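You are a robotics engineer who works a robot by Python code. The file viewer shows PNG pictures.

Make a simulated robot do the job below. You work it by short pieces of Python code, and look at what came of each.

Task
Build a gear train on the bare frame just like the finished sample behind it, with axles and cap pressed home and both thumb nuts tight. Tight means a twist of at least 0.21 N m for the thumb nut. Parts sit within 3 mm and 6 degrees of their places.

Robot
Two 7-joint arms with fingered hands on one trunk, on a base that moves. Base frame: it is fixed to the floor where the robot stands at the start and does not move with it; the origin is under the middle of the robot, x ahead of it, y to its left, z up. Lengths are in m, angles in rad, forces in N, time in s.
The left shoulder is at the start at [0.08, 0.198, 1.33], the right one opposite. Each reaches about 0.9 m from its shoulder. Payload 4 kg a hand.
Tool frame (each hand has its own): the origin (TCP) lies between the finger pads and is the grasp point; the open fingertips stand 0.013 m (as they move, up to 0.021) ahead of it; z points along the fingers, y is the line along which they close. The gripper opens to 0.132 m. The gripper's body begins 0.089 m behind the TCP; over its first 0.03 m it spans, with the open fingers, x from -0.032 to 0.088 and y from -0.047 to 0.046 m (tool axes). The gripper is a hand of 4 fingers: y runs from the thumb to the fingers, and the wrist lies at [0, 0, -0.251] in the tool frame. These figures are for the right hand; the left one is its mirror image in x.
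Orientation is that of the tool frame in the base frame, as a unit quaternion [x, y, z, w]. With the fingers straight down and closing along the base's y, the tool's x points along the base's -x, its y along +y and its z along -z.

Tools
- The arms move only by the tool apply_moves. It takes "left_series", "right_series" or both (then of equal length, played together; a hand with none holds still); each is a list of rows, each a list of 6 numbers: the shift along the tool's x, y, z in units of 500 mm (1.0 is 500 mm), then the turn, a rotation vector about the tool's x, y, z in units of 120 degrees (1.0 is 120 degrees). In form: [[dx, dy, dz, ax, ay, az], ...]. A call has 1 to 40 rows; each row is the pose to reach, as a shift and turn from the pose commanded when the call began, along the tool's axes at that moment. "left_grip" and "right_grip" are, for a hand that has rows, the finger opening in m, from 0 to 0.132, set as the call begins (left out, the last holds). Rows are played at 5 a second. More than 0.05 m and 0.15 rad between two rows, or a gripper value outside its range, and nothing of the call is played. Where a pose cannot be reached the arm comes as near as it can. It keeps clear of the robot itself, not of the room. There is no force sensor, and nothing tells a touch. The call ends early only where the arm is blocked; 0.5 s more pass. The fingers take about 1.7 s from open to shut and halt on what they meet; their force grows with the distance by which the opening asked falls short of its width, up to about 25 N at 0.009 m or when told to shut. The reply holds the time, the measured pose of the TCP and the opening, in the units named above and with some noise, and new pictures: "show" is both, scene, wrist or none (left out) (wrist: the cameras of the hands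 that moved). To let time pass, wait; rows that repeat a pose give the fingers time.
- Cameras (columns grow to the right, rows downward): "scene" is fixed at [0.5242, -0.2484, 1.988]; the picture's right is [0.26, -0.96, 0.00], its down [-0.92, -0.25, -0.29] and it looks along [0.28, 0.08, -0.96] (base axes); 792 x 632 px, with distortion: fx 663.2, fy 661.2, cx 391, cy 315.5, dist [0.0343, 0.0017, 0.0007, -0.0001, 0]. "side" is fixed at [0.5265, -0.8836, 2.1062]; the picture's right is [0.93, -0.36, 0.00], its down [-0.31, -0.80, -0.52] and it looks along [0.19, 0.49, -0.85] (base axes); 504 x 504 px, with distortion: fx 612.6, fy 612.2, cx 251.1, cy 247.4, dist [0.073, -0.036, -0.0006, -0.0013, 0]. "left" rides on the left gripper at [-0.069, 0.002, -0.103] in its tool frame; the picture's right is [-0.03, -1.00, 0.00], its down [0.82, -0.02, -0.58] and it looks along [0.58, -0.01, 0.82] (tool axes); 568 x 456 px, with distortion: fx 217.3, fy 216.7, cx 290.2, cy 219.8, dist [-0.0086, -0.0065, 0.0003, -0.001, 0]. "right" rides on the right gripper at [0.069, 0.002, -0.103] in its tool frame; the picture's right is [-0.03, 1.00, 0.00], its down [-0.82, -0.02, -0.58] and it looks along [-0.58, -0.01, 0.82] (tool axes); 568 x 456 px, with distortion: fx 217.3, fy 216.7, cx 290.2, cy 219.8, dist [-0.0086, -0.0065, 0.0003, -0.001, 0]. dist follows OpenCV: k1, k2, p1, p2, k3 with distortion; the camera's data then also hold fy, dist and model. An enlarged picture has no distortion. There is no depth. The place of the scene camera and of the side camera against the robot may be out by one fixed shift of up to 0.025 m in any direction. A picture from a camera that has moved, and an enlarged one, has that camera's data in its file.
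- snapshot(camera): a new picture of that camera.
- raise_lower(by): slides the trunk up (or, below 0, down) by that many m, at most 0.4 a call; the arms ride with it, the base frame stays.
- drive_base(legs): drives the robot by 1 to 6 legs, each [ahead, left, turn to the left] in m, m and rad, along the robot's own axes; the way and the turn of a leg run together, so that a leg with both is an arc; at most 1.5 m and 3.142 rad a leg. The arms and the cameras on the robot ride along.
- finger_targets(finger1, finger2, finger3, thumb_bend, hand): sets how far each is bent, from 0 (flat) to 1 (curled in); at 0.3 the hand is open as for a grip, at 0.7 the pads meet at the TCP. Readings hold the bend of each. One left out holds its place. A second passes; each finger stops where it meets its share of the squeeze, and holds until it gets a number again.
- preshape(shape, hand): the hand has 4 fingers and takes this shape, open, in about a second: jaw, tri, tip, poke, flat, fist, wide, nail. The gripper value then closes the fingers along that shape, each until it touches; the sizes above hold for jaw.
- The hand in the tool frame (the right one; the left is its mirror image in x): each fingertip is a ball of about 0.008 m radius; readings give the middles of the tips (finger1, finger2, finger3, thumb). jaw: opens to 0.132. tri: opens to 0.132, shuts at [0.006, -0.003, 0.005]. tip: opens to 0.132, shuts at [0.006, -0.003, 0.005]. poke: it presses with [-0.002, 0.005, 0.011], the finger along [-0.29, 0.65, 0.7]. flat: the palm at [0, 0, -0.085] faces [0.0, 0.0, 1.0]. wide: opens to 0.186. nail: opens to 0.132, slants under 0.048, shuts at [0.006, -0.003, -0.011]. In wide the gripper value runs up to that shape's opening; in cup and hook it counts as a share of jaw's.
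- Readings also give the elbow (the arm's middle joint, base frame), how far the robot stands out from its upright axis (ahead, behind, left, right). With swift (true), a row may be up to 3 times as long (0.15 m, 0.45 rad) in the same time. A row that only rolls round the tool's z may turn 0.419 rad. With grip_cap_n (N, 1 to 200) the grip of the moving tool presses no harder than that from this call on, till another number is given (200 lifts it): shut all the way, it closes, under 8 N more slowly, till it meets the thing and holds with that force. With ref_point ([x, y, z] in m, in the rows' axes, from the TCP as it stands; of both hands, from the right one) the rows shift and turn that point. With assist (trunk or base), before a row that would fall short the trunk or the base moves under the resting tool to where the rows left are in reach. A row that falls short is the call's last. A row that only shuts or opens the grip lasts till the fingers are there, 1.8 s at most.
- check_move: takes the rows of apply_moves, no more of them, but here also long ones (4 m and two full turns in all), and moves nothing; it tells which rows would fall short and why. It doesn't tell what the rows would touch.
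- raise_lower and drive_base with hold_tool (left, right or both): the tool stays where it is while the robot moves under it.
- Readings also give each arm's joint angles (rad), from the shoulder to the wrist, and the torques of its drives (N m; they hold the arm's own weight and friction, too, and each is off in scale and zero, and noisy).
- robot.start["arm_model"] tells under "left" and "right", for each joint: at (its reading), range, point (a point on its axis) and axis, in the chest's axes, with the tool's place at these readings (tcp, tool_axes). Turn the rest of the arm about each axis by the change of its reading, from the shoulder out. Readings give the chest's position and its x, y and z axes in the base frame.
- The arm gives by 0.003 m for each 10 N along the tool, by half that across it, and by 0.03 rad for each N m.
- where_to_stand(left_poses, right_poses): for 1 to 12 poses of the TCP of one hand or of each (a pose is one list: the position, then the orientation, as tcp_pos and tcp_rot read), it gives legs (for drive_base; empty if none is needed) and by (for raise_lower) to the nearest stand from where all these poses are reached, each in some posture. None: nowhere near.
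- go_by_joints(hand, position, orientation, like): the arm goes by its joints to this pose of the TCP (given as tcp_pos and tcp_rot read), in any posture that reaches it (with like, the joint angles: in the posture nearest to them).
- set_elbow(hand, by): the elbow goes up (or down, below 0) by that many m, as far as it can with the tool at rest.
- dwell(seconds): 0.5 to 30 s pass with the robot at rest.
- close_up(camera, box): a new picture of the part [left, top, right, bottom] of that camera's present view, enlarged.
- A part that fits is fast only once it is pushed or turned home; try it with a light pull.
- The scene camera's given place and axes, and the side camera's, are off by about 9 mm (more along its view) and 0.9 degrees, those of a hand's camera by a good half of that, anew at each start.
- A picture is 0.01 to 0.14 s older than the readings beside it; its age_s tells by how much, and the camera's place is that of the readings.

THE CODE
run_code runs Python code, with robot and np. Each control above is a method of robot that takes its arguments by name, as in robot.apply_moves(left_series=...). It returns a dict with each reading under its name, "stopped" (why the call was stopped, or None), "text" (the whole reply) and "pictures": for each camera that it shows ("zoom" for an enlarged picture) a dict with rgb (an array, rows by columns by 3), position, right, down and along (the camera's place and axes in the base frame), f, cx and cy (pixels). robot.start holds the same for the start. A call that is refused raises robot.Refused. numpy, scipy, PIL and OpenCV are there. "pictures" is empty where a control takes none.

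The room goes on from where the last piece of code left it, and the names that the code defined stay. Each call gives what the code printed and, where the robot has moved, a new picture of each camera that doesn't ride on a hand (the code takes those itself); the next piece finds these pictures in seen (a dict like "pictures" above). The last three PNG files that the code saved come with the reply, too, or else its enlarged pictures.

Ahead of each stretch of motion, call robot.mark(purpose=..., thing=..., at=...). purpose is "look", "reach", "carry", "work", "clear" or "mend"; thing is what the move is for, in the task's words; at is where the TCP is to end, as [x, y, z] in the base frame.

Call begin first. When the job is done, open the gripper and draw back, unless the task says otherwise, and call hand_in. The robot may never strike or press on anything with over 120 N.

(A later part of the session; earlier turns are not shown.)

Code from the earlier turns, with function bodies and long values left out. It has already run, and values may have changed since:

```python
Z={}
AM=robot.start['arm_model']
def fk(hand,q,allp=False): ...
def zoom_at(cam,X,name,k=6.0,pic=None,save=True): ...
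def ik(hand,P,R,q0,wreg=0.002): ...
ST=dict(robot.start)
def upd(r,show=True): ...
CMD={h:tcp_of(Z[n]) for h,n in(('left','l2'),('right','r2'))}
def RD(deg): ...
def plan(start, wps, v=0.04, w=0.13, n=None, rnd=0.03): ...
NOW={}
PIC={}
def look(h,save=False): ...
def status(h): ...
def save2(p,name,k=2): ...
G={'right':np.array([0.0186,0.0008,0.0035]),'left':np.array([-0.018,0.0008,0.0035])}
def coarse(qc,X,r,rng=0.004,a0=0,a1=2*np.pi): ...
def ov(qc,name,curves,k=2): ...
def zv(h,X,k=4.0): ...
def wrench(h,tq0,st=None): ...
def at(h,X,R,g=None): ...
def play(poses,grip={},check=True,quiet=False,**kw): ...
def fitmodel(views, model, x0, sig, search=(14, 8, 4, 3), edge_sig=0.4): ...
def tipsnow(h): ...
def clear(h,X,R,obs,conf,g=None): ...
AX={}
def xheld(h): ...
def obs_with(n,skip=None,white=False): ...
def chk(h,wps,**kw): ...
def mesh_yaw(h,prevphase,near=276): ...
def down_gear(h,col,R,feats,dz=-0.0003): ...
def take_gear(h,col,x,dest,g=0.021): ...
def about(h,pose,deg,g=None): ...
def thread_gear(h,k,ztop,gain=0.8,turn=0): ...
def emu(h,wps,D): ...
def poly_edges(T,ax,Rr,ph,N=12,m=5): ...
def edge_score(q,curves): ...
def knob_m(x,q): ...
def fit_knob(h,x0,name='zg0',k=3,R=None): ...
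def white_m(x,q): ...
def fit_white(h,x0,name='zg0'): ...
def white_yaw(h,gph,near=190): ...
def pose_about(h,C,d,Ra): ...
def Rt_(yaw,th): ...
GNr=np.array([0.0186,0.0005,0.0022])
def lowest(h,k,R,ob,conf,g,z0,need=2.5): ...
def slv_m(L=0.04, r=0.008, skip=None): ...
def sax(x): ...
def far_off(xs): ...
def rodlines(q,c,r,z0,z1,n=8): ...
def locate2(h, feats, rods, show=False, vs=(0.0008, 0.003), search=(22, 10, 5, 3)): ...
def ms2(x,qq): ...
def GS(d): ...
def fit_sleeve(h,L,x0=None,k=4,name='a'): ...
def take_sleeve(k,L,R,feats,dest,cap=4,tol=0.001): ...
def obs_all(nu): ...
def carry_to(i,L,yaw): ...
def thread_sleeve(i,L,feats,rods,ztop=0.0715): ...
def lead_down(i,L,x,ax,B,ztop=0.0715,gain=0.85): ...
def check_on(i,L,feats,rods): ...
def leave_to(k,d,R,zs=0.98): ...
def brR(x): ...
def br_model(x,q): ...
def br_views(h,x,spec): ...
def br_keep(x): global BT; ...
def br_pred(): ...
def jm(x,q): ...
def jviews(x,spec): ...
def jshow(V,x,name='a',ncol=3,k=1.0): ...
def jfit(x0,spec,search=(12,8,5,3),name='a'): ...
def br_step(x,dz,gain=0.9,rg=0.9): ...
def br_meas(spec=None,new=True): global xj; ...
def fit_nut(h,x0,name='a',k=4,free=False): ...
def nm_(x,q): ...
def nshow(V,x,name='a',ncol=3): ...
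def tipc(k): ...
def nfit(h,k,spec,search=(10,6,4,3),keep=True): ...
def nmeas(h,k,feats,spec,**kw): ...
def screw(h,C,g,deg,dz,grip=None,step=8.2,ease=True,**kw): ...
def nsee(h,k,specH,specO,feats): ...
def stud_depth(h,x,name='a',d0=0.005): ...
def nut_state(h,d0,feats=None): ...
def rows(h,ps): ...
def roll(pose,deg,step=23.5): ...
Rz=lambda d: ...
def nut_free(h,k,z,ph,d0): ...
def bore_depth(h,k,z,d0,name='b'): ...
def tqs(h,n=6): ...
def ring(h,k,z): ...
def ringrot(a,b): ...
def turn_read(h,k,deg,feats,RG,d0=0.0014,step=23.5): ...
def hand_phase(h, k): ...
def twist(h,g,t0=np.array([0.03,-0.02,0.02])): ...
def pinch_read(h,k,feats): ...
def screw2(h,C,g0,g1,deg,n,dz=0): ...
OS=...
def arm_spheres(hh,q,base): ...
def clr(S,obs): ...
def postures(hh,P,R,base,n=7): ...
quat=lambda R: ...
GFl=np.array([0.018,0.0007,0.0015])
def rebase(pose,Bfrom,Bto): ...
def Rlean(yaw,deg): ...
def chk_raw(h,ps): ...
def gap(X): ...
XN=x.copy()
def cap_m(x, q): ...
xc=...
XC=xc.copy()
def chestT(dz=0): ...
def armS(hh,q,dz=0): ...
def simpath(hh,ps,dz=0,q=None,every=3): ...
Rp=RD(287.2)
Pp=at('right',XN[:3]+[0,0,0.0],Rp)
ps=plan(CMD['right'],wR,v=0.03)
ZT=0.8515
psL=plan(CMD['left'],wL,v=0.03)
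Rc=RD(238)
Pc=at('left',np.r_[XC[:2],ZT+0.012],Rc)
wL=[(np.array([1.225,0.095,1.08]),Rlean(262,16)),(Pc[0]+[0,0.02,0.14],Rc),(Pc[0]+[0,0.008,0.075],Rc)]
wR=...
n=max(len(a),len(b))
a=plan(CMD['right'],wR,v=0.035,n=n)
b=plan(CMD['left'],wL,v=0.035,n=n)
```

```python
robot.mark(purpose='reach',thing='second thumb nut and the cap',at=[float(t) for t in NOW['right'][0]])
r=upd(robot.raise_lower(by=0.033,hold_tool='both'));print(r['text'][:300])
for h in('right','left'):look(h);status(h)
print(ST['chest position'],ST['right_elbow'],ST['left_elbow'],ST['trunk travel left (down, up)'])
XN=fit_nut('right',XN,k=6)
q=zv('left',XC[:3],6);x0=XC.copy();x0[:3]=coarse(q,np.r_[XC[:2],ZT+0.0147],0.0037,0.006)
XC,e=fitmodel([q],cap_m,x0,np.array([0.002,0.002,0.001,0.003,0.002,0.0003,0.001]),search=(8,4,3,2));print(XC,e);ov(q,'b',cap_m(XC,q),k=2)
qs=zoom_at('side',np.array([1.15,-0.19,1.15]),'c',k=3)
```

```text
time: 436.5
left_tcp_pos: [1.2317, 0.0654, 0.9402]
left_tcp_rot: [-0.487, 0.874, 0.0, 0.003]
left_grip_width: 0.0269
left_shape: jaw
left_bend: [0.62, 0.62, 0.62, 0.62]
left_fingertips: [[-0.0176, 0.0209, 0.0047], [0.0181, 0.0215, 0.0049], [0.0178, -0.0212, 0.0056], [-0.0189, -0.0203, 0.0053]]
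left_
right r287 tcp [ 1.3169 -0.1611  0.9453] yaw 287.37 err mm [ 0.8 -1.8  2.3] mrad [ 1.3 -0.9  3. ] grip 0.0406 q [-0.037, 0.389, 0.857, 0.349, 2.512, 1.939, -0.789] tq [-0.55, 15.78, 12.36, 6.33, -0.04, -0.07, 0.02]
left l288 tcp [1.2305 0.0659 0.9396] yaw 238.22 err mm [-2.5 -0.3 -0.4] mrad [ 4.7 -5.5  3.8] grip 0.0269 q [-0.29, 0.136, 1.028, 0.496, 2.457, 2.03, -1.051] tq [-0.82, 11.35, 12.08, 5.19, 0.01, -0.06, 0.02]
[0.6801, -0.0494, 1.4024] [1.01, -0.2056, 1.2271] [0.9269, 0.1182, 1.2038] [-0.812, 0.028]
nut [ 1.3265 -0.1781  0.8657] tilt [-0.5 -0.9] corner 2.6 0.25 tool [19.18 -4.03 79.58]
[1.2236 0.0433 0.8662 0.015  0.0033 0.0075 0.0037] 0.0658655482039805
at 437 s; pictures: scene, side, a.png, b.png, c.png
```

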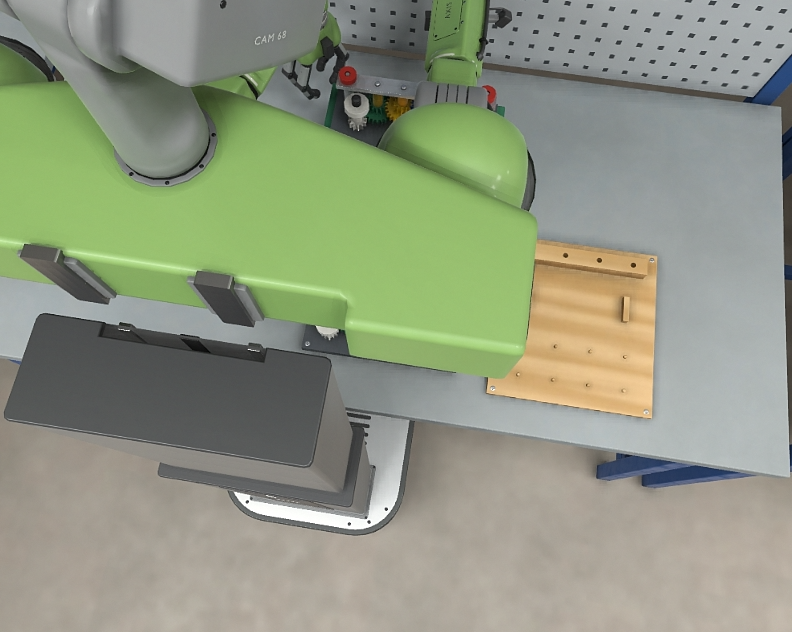

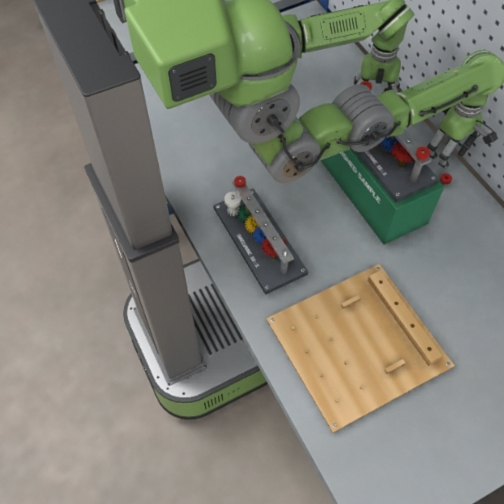

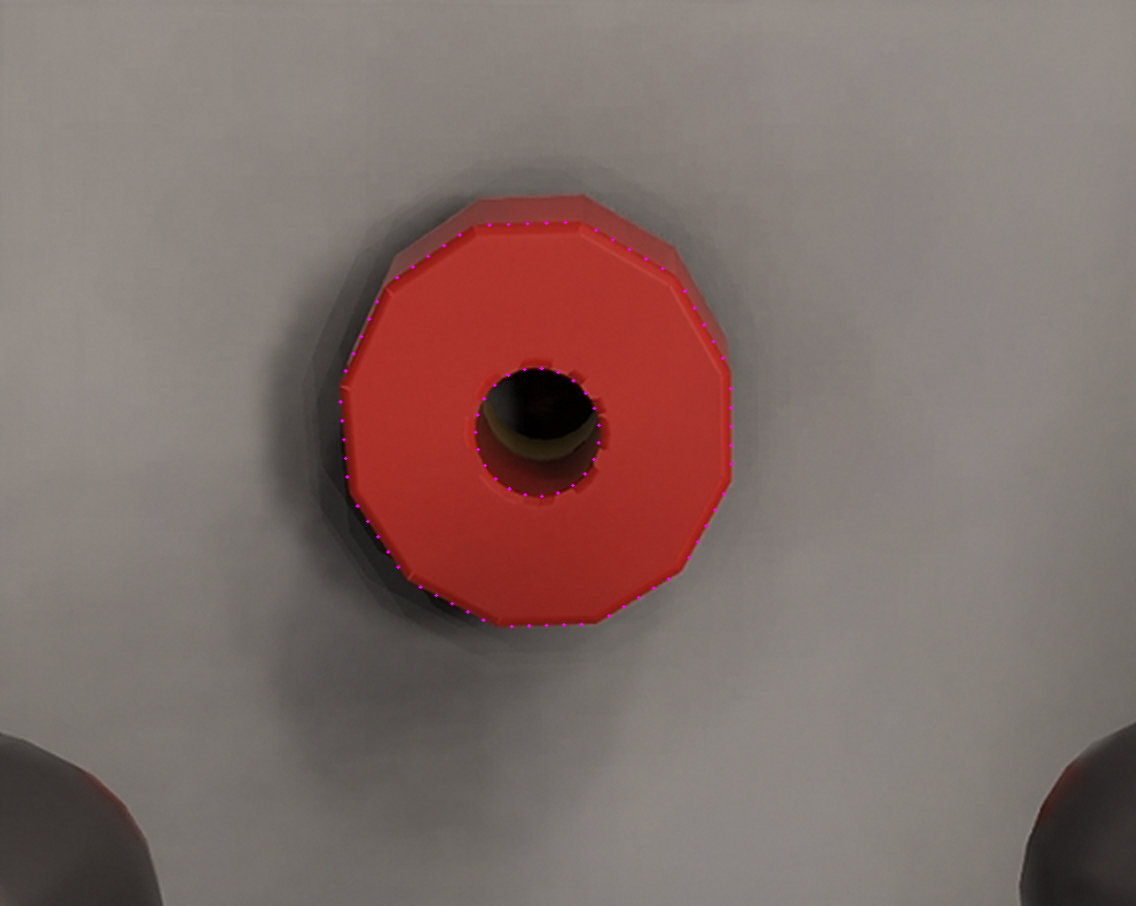

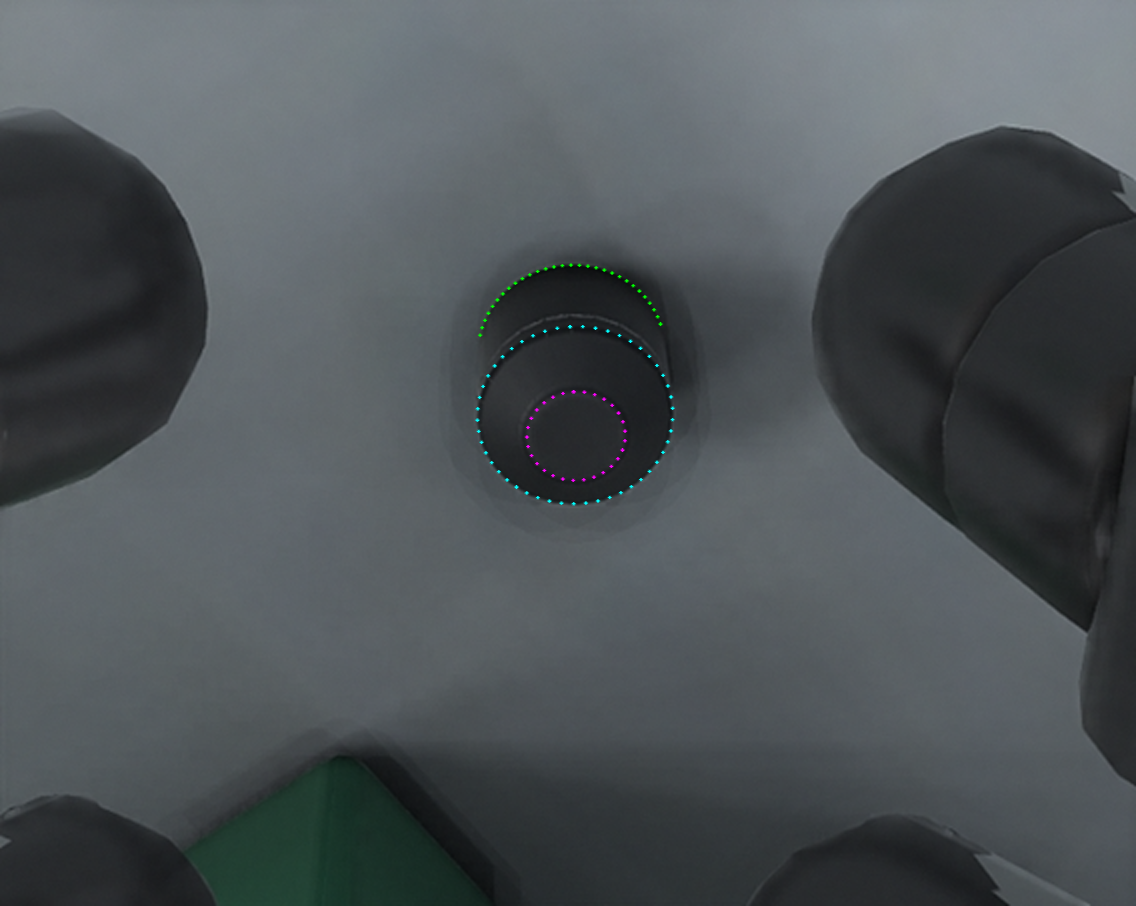

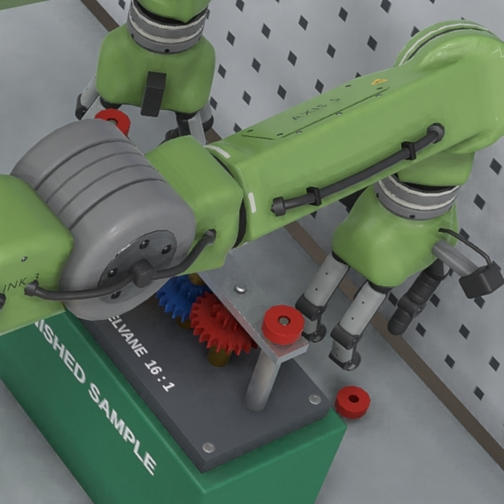

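```python
print([l for l in r['text'].split('\n') if not l.startswith(('left_','right_'))])
TN=np.array([0.0186,0.0005,-0.0003]);TC=np.array([0.018,0.0007,-0.0008])
def servo(h,X,tgt,up=0.0,gain=1.0):
    P,R=NOW[h];d=np.array(X)-(P+R@tgt)+[0,0,up];d[:2]*=gain;return (CMD[h][0]+d,CMD[h][1])
pR=servo('right',XN[:3],TN,0.022);pL=servo('left',XC[:3],TC,0.022)
simpath('right',plan(CMD['right'],[pR,(pR[0]-[0,0,0.022],pR[1])],v=0.02),every=2)
a=plan(CMD['right'],[pR],n=4);b=plan(CMD['left'],[pL],n=4)
robot.mark(purpose='reach',thing='second thumb nut and the cap',at=[float(t) for t in pR[0]])
r=play({'right':a,'left':b})
print(ST['chest position'],ST['right_elbow'],ST['left_elbow'],ST['trunk travel left (down, up)'])
for h in('right','left'):print(clr(armS(h,ST[h+'_joint angles'])[0],OS))
XN=fit_nut('right',XN,k=5)
def fit_cap(h,x0,name='b',k=5):
    q=zv(h,x0[:3],k);x0=x0.copy();x0[:3]=coarse(q,x0[:3],0.0037,0.003);x0[3:]=[0.015,0.0033,0.0075,0.0037]
    x,e=fitmodel([q],cap_m,x0,np.array([0.002,0.002,0.002,0.0005,0.0005,0.00003,0.0003]),search=(8,4,3,2));ov(q,name,cap_m(x,q),k=2)
    print('cap',x.round(4),round(e,2),'tool',(NOW[h][1].T@(x[:3]-NOW[h][0])*1000).round(2));return x
XC=fit_cap('left',XC)
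qs=zoom_at('side',np.array([1.15,-0.19,1.13]),'c',k=3)
```

```text
['time: 436.5', 'right hand out of reach, approached as far as the arm can: row 1', 'trunk travel left (down, up): [-0.812, 0.028]', 'robot x, y, heading: [0.6784, -0.0471, 0.105]', 'stands out: [0.694, 0.275, 0.282, 0.275]', 'chest position: [0.6801, -0.0494, 1.4024]', 'chest axes: [[0.9944, 0.1056, -0.0031], [-0.1056, 0.9944, 0.0004], [0.0031, 0.0, 1.0]]']
0 [ 1.316 -0.159  0.938] [-0.04  0.42  0.81  0.34  2.53  1.9  -0.77] e0.0000 elbow [ 1.015 -0.203  1.227] wr [ 1.316 -0.159  1.189] (38.0, 'peg') (np.float64(28.8), 'peg')
2 [ 1.319 -0.159  0.911] [-0.04  0.47  0.71  0.32  2.58  1.81 -0.72] e0.0000 elbow [ 1.02  -0.202  1.22 ] wr [ 1.319 -0.159  1.162] (35.8, 'peg') (np.float64(26.7), 'peg')
4 [ 1.321 -0.158  0.88 ] [-0.04  0.54  0.57  0.31  2.63  1.7  -0.67] e0.0000 elbow [ 1.028 -0.201  1.214] wr [ 1.321 -0.158  1.131] (27.4, 'sbridge') (np.float64(24.7), 'peg')
6 [ 1.321 -0.158  0.863] [-0.04  0.58  0.49  0.3   2.65  1.63 -0.65] e0.0000 elbow [ 1.032 -0.2    1.212] wr [ 1.321 -0.158  1.114] (18.5, 'sbridge') (np.float64(24.6), 'peg')
right r289 tcp [ 1.3196 -0.1611  0.8875] yaw 287.30 err mm [-1.  -2.7  2.4] mrad [-0.6 -0.4  1.8] grip 0.0406 q [-0.037, 0.492, 0.618, 0.346, 2.602, 1.747, -0.698] tq [-0.58, 16.34, 12.14, 5.88, -0.03, -0.08, 0.03]
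left l290 tcp [1.2342 0.0581 0.8891] yaw 238.25 err mm [-2.1 -0.4  1.2] mrad [ 7.2 -4.   4.3] grip 0.0269 q [-0.3, 0.216, 0.838, 0.487, 2.543, 1.861, -0.951] tq [-1.18, 11.73, 11.75, 5.13, 0.11, -0.14, 0.05]
[0.68, -0.0494, 1.4024] [1.0224, -0.2038, 1.212] [0.9312, 0.1184, 1.1886] [-0.812, 0.028]
(30.1, 'sbridge')
(51.7, 'snL')
nut [ 1.3254 -0.1786  0.8664] tilt [-0.6 -0.7] corner 2.5 0.22 tool [18.43 -0.35 21.07]
cap [1.2232 0.0417 0.8677 0.015  0.0032 0.0075 0.0037] 0.1 tool [19.91  0.67 21.22]
at 438 s; pictures: scene, side, a.png, b.png, c.png
```

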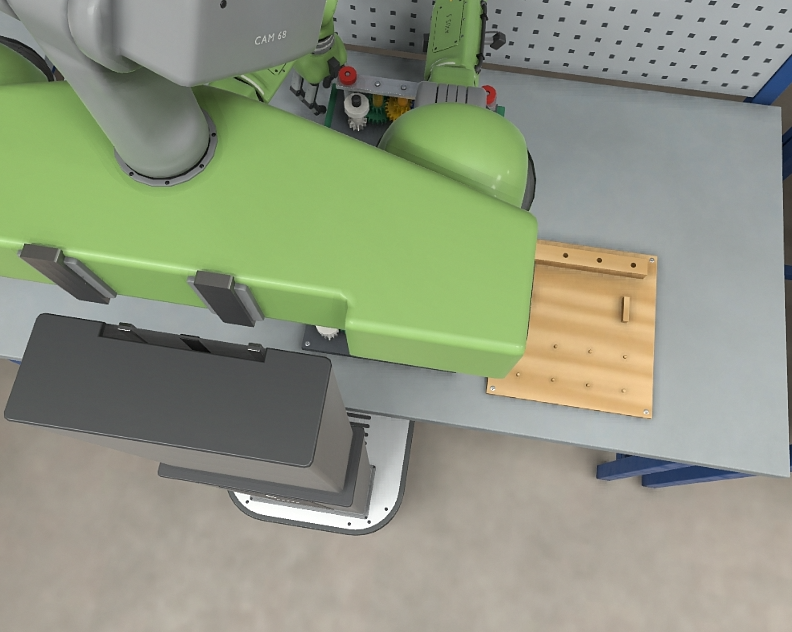

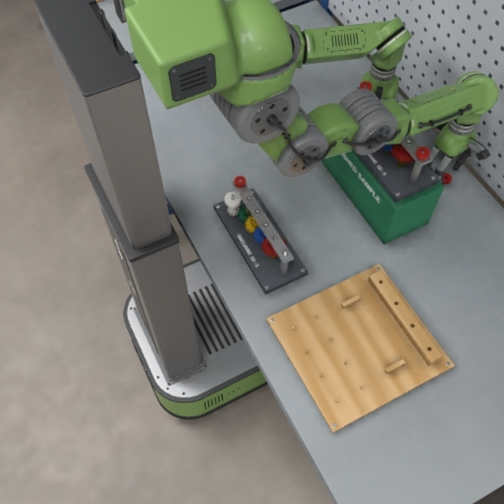

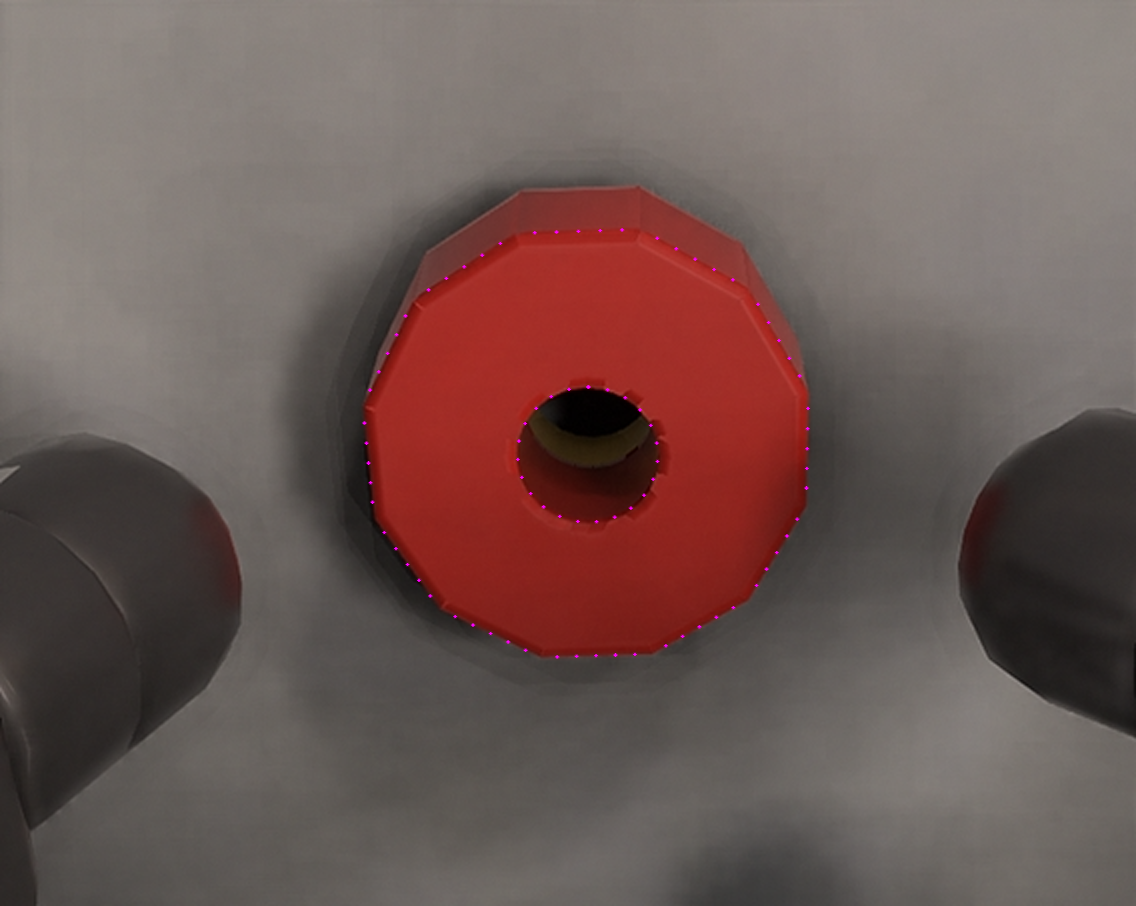

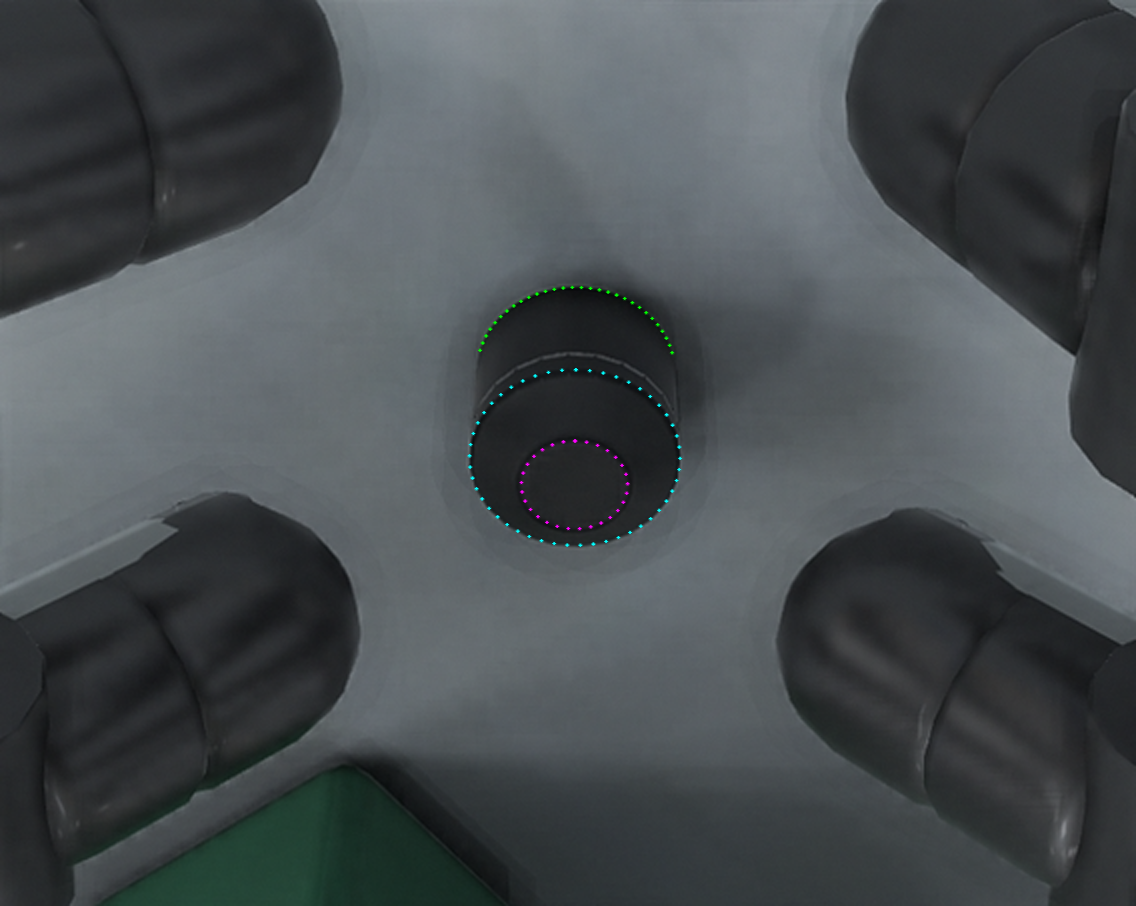

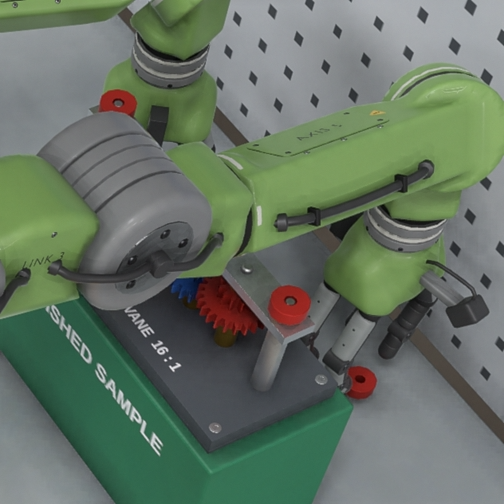

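```python
pR=servo('right',XN[:3],TN,0.0,0.9);pL=servo('left',XC[:3],TC,0.0,0.9)
a=plan(CMD['right'],[pR],n=3);b=plan(CMD['left'],[pL],n=3)
robot.mark(purpose='reach',thing='second thumb nut and the cap',at=[float(t) for t in pR[0]])
tqR=np.array(ST['right_joint torques']);tqL=np.array(ST['left_joint torques'])
r=play({'right':a,'left':b})
print(ST['chest position'],ST['right_elbow'],ST['left_elbow'],wrench('right',tqR).round(1),wrench('left',tqL).round(1))
for h in('right','left'):print(clr(armS(h,ST[h+'_joint angles'])[0],OS))
XN=fit_nut('right',XN,k=5);XC=fit_cap('left',XC)
```

```text
right r291 tcp [ 1.3219 -0.1607  0.8654] yaw 287.39 err mm [ 0.6 -2.7  1.6] mrad [ 0.5 -0.7  3.3] grip 0.0406 q [-0.035, 0.552, 0.508, 0.333, 2.639, 1.663, -0.661] tq [-0.35, 16.05, 12.2, 6.41, -0.04, 0.02, -0.04]
left l292 tcp [1.2343 0.0557 0.8655] yaw 238.23 err mm [-1.2 -1.4 -0.4] mrad [ 5.4 -4.2  3.9] grip 0.0269 q [-0.307, 0.248, 0.761, 0.48, 2.578, 1.789, -0.911] tq [-0.69, 12.14, 11.96, 5.28, 0.02, -0.02, 0.0]
[0.6806, -0.0495, 1.4024] [1.0286, -0.2024, 1.2109] [0.9338, 0.1143, 1.1825] [ 0.  -0.3  0.1] [-0.4  1.   1.3]
(18.0, 'sbridge')
(41.3, 'sbridge')
nut [ 1.326  -0.1782  0.8669] tilt [-0.3 -0.3] corner 2.7 0.3 tool [17.86  1.32 -1.51]
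cap [1.224  0.0433 0.8672 0.0151 0.0034 0.0075 0.0038] 0.2 tool [15.95  2.17 -1.78]
at 439 s; pictures: scene, side, a.png, b.png
```

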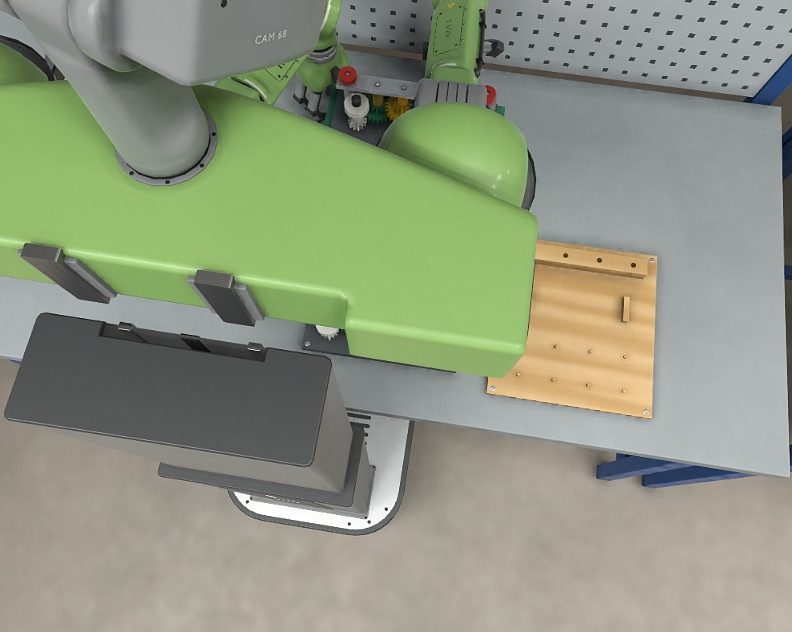

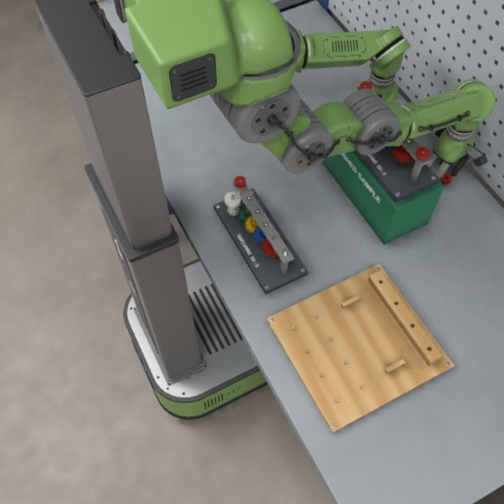

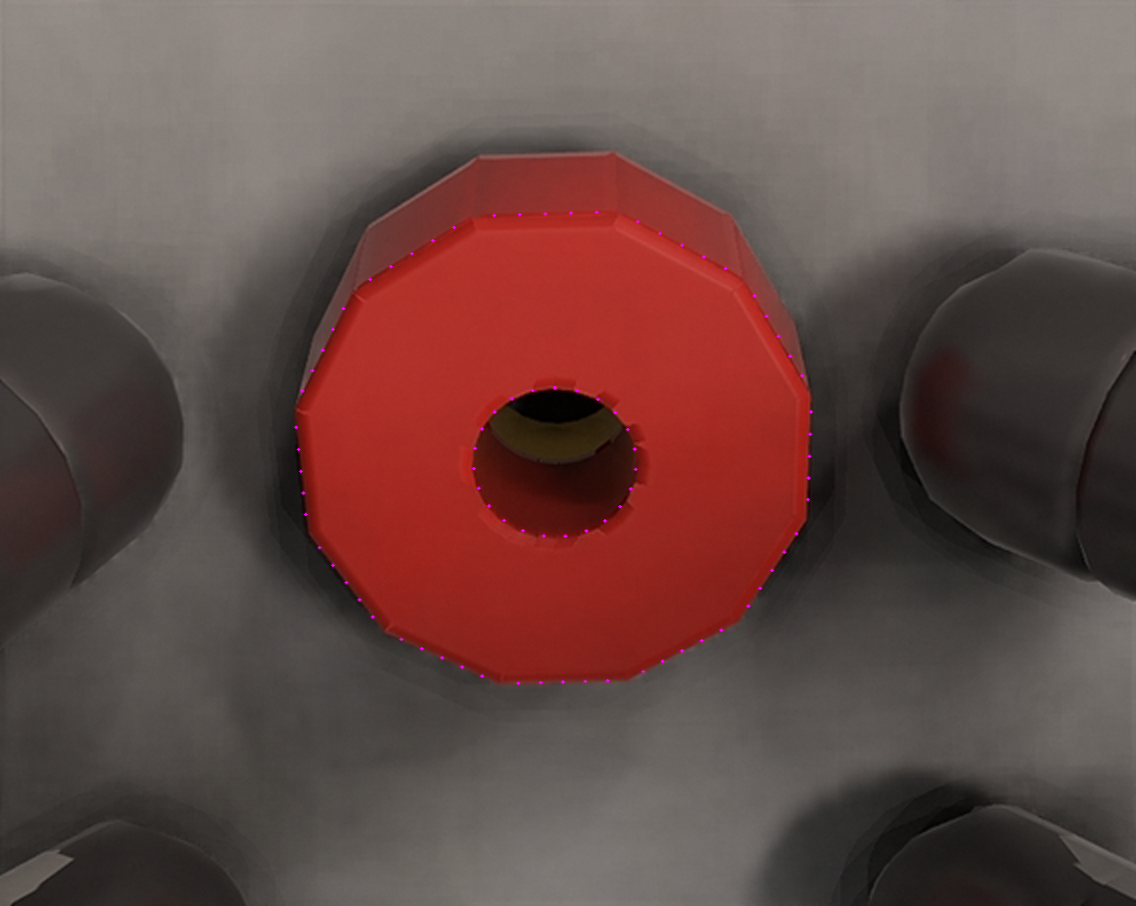

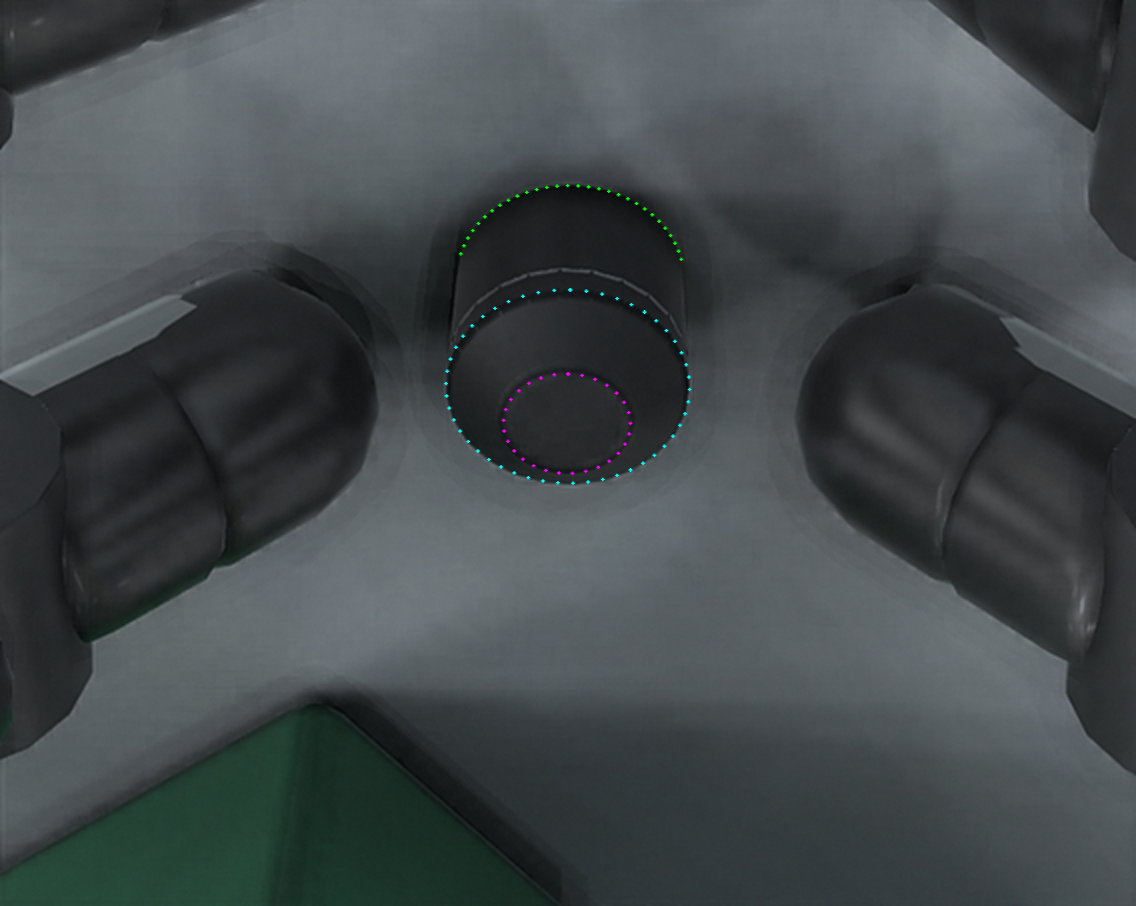

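```python
TC=np.array([0.0184,0.0007,-0.0010])
pR=servo('right',XN[:3],np.array([0.0186,0.0005,-0.0006]),0.0,0.8);pL=servo('left',XC[:3],TC,0.0,0.85)
robot.mark(purpose='reach',thing='second thumb nut and the cap',at=[float(t) for t in pR[0]])
r=play({'right':[pR],'left':[pL]},{'right':0.033,'left':0.021})
XN=fit_nut('right',XN,k=5);XC=fit_cap('left',XC)
```

```text
right r293 tcp [ 1.3205 -0.1598  0.867 ] yaw 287.34 err mm [-0.  -2.2  2.4] mrad [ 0.3 -2.3  2.4] grip 0.0346 q [-0.037, 0.539, 0.524, 0.339, 2.635, 1.67, -0.665] tq [-0.56, 16.59, 11.71, 6.56, -0.08, -0.06, 0.01]
left l294 tcp [1.2343 0.0589 0.8666] yaw 238.10 err mm [-1.2 -0.7 -0.1] mrad [ 5.3 -3.1  1.7] grip 0.0226 q [-0.302, 0.246, 0.763, 0.48, 2.578, 1.789, -0.916] tq [-0.99, 12.17, 11.7, 4.83, -0.04, -0.04, 0.01]
nut [ 1.3256 -0.1778  0.8671] tilt [-0.2 -0.1] corner 2.4 0.25 tool [18.68  0.48 -0.04]
cap [1.2239 0.0435 0.8677 0.0151 0.0034 0.0075 0.0038] 0.24 tool [18.53  0.69 -1.21]
at 440 s; pictures: scene, side, a.png, b.png
```

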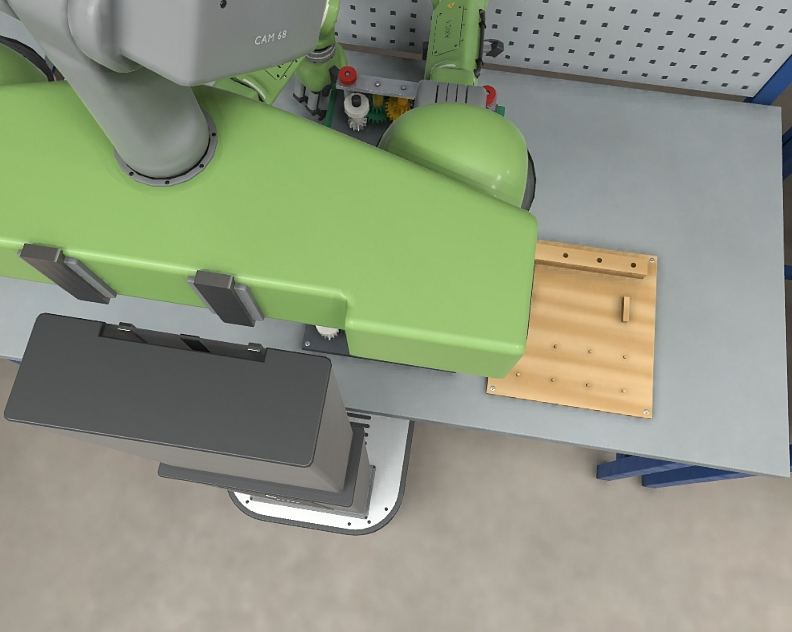

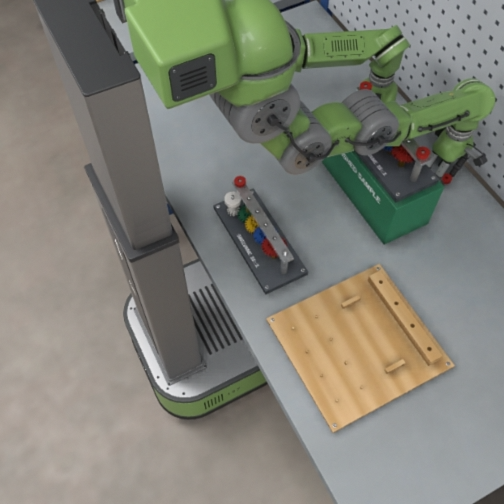

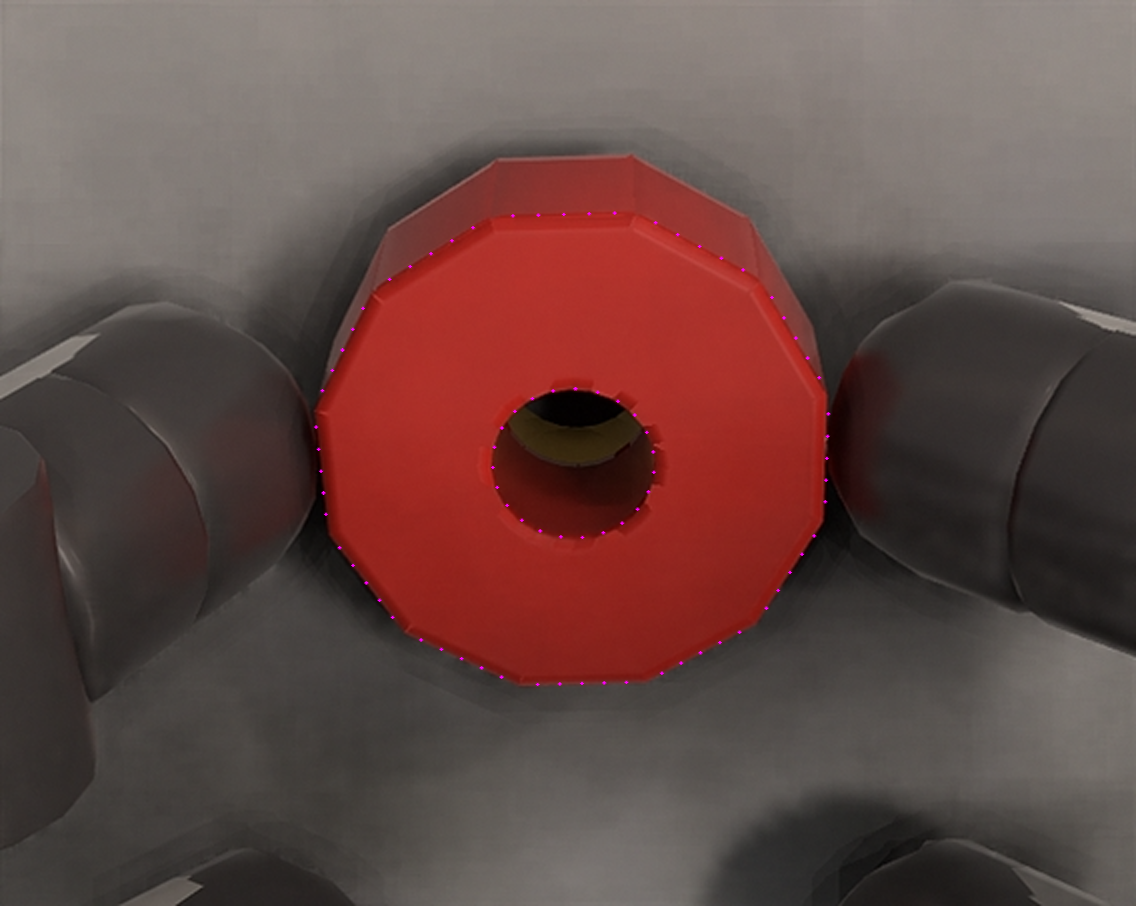

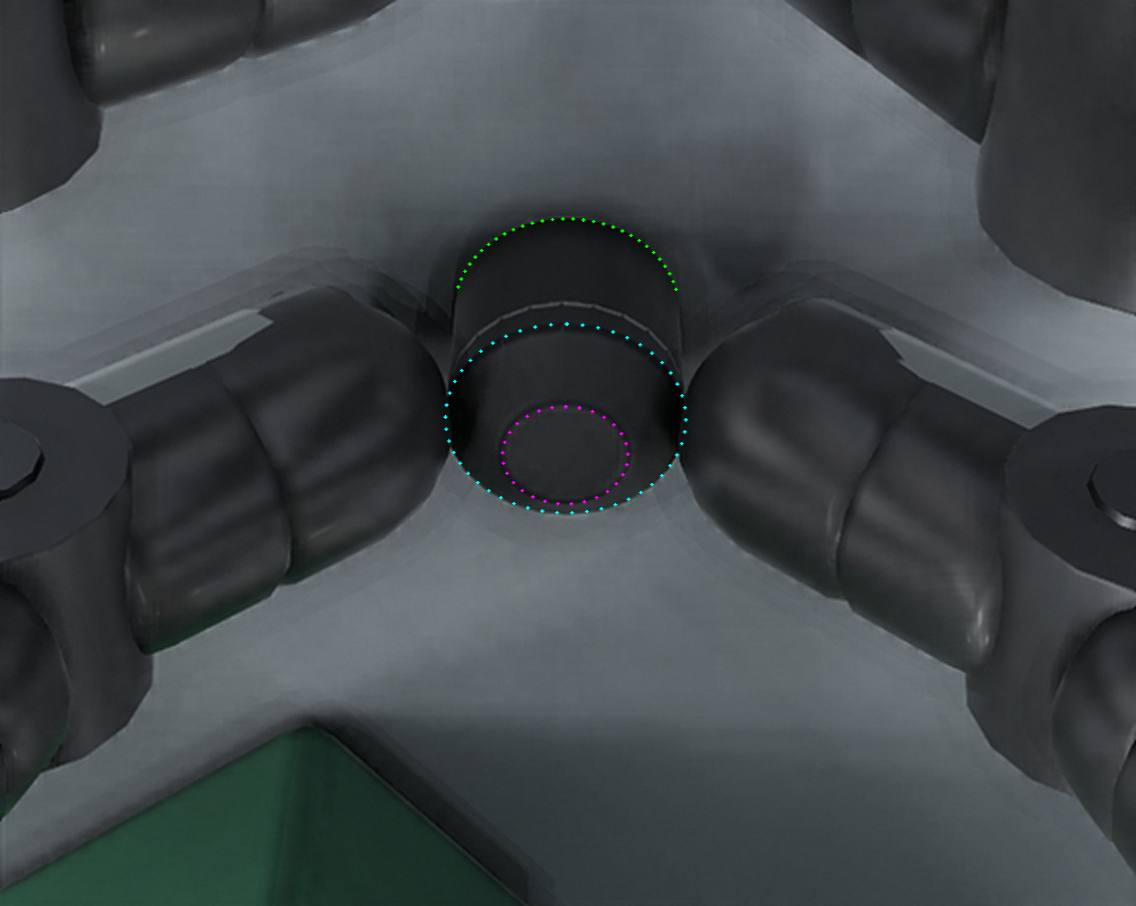

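```python
s=robot.snapshot(camera='left');print(s['text'][:900]);print({k:v for k,v in Z['tmp']['read'].items() if 'grip' in k or 'time' in k or 'bend' in k})
print(ST['right_bend'],ST['right_fingertips'],ST['left_bend'],ST['left_fingertips'])
look('left');look('right');XN=fit_nut('right',XN,k=5);XC=fit_cap('left',XC)
```

```text
taken
{'4.95 times; it has an f, cx and cy of its own': ''}
[0.61, 0.61, 0.61, 0.6] [[0.0181, 0.0221, 0.0061], [-0.0182, 0.0234, 0.0042], [-0.0181, -0.024, 0.0052], [0.0177, -0.0224, 0.004]] [0.67, 0.66, 0.67, 0.63] [[-0.018, 0.014, 0.0026], [0.0178, 0.0145, 0.0044], [0.0175, -0.0145, 0.0038], [-0.0189, -0.0164, 0.0027]]
nut [ 1.3256 -0.1777  0.8669] tilt [-0.2 -0.5] corner 2.5 0.24 tool [18.6   0.45  0.17]
cap [1.224  0.0437 0.8679 0.0151 0.0034 0.0075 0.0038] 0.23 tool [18.34  0.7  -1.44]
at 440 s; pictures: a.png, b.png
```

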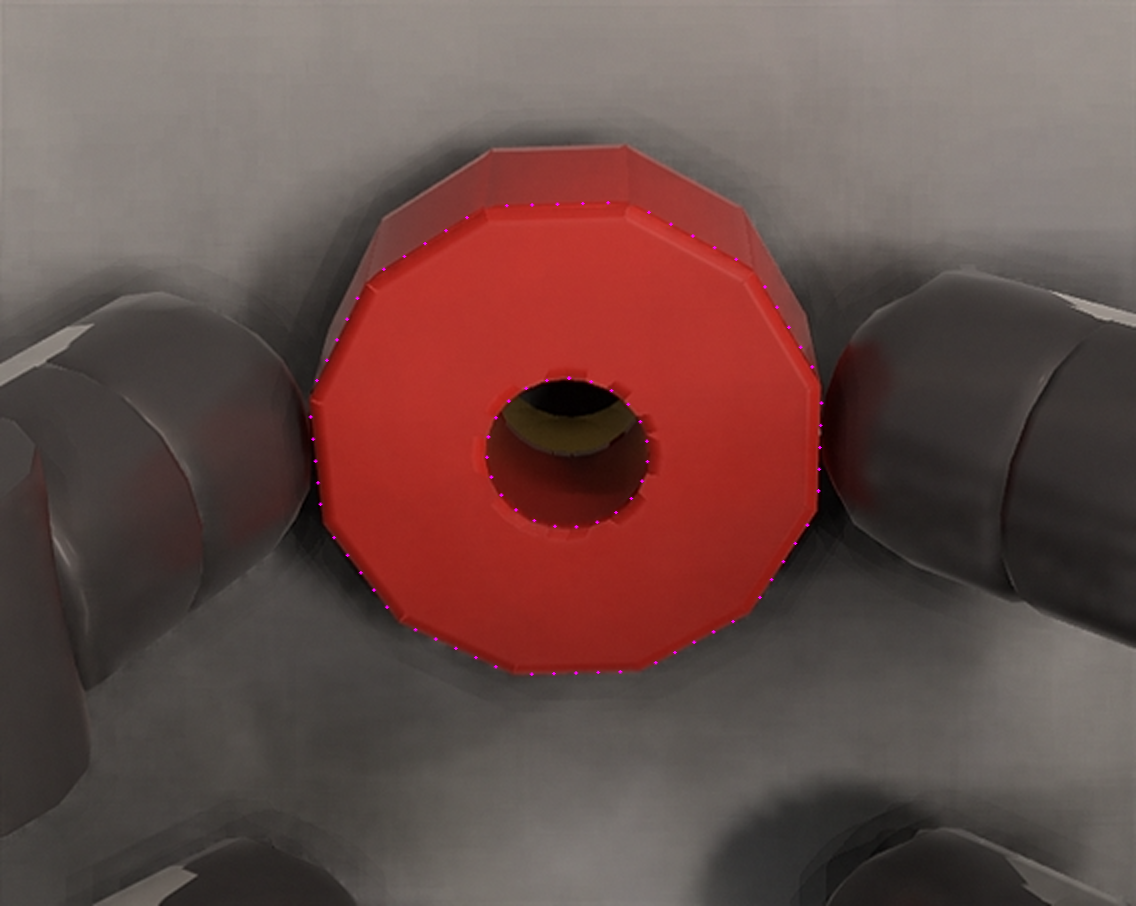

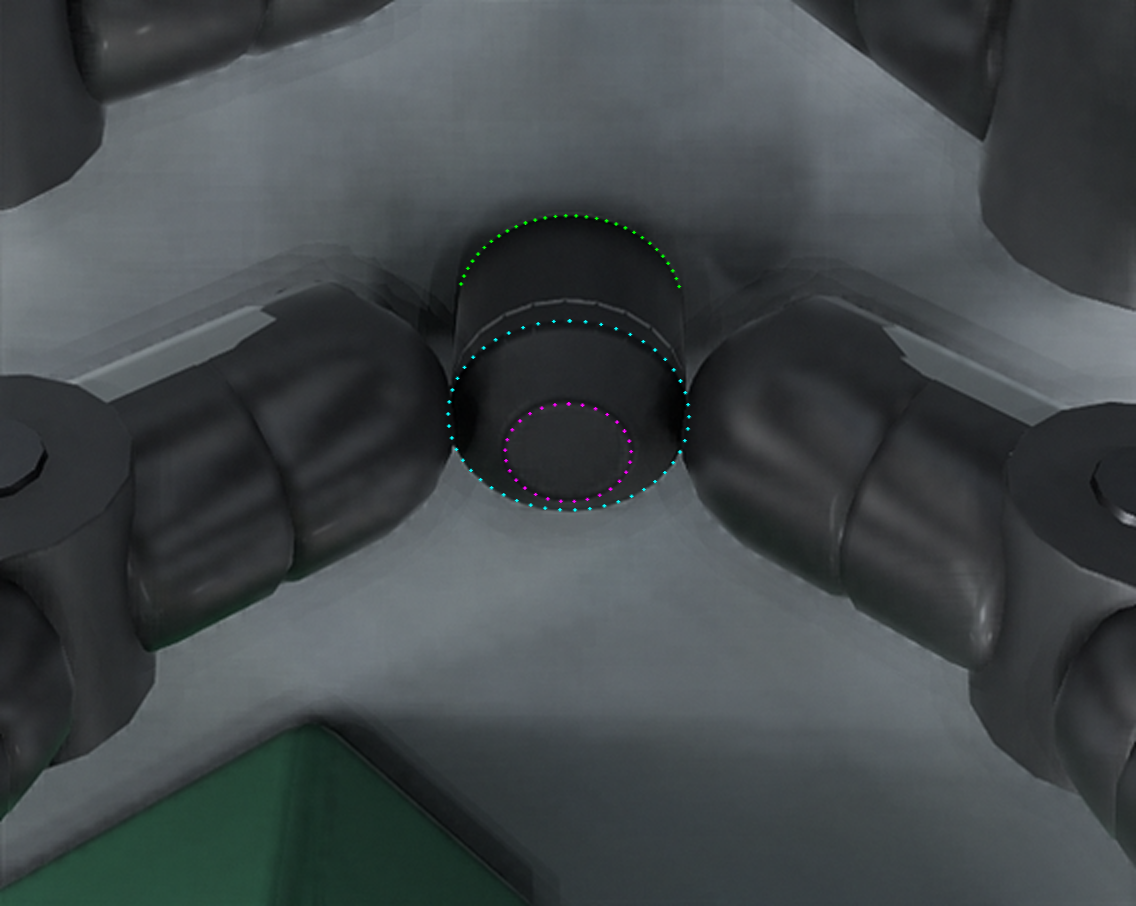

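```python
robot.mark(purpose='reach',thing='second thumb nut and the cap',at=[float(t) for t in CMD['right'][0]])
r=play({'right':[CMD['right']]*3,'left':[CMD['left']]*3},{'right':0.018,'left':0.005},grip_cap_n=6,quiet=True)
tipsnow('right');tipsnow('left')
XN=fit_nut('right',XN,k=5);XC=fit_cap('left',XC)
```

```text
445.1 0.0203 [0.64, 0.7, 0.7, 0.63] [[18.1, 19.2, 4.6], [-18.1, 10.9, 2.6], [-18.0, -9.6, 1.8], [18.5, -19.3, 4.6]]
445.1 0.0107 [0.72, 0.67, 0.67, 0.68] [[-17.9, 5.6, 2.8], [17.8, 12.6, 5.1], [18.6, -12.9, 4.4], [-18.8, -7.1, 2.5]]
nut [ 1.325  -0.178   0.8674] tilt [-0.1 -0.4] corner 0.9 0.37 tool [18.58  1.   -0.59]
cap [1.2241 0.0435 0.8686 0.0152 0.0034 0.0075 0.0038] 0.22 tool [18.37  0.45 -2.2 ]
at 445 s; pictures: scene, side, a.png, b.png
```

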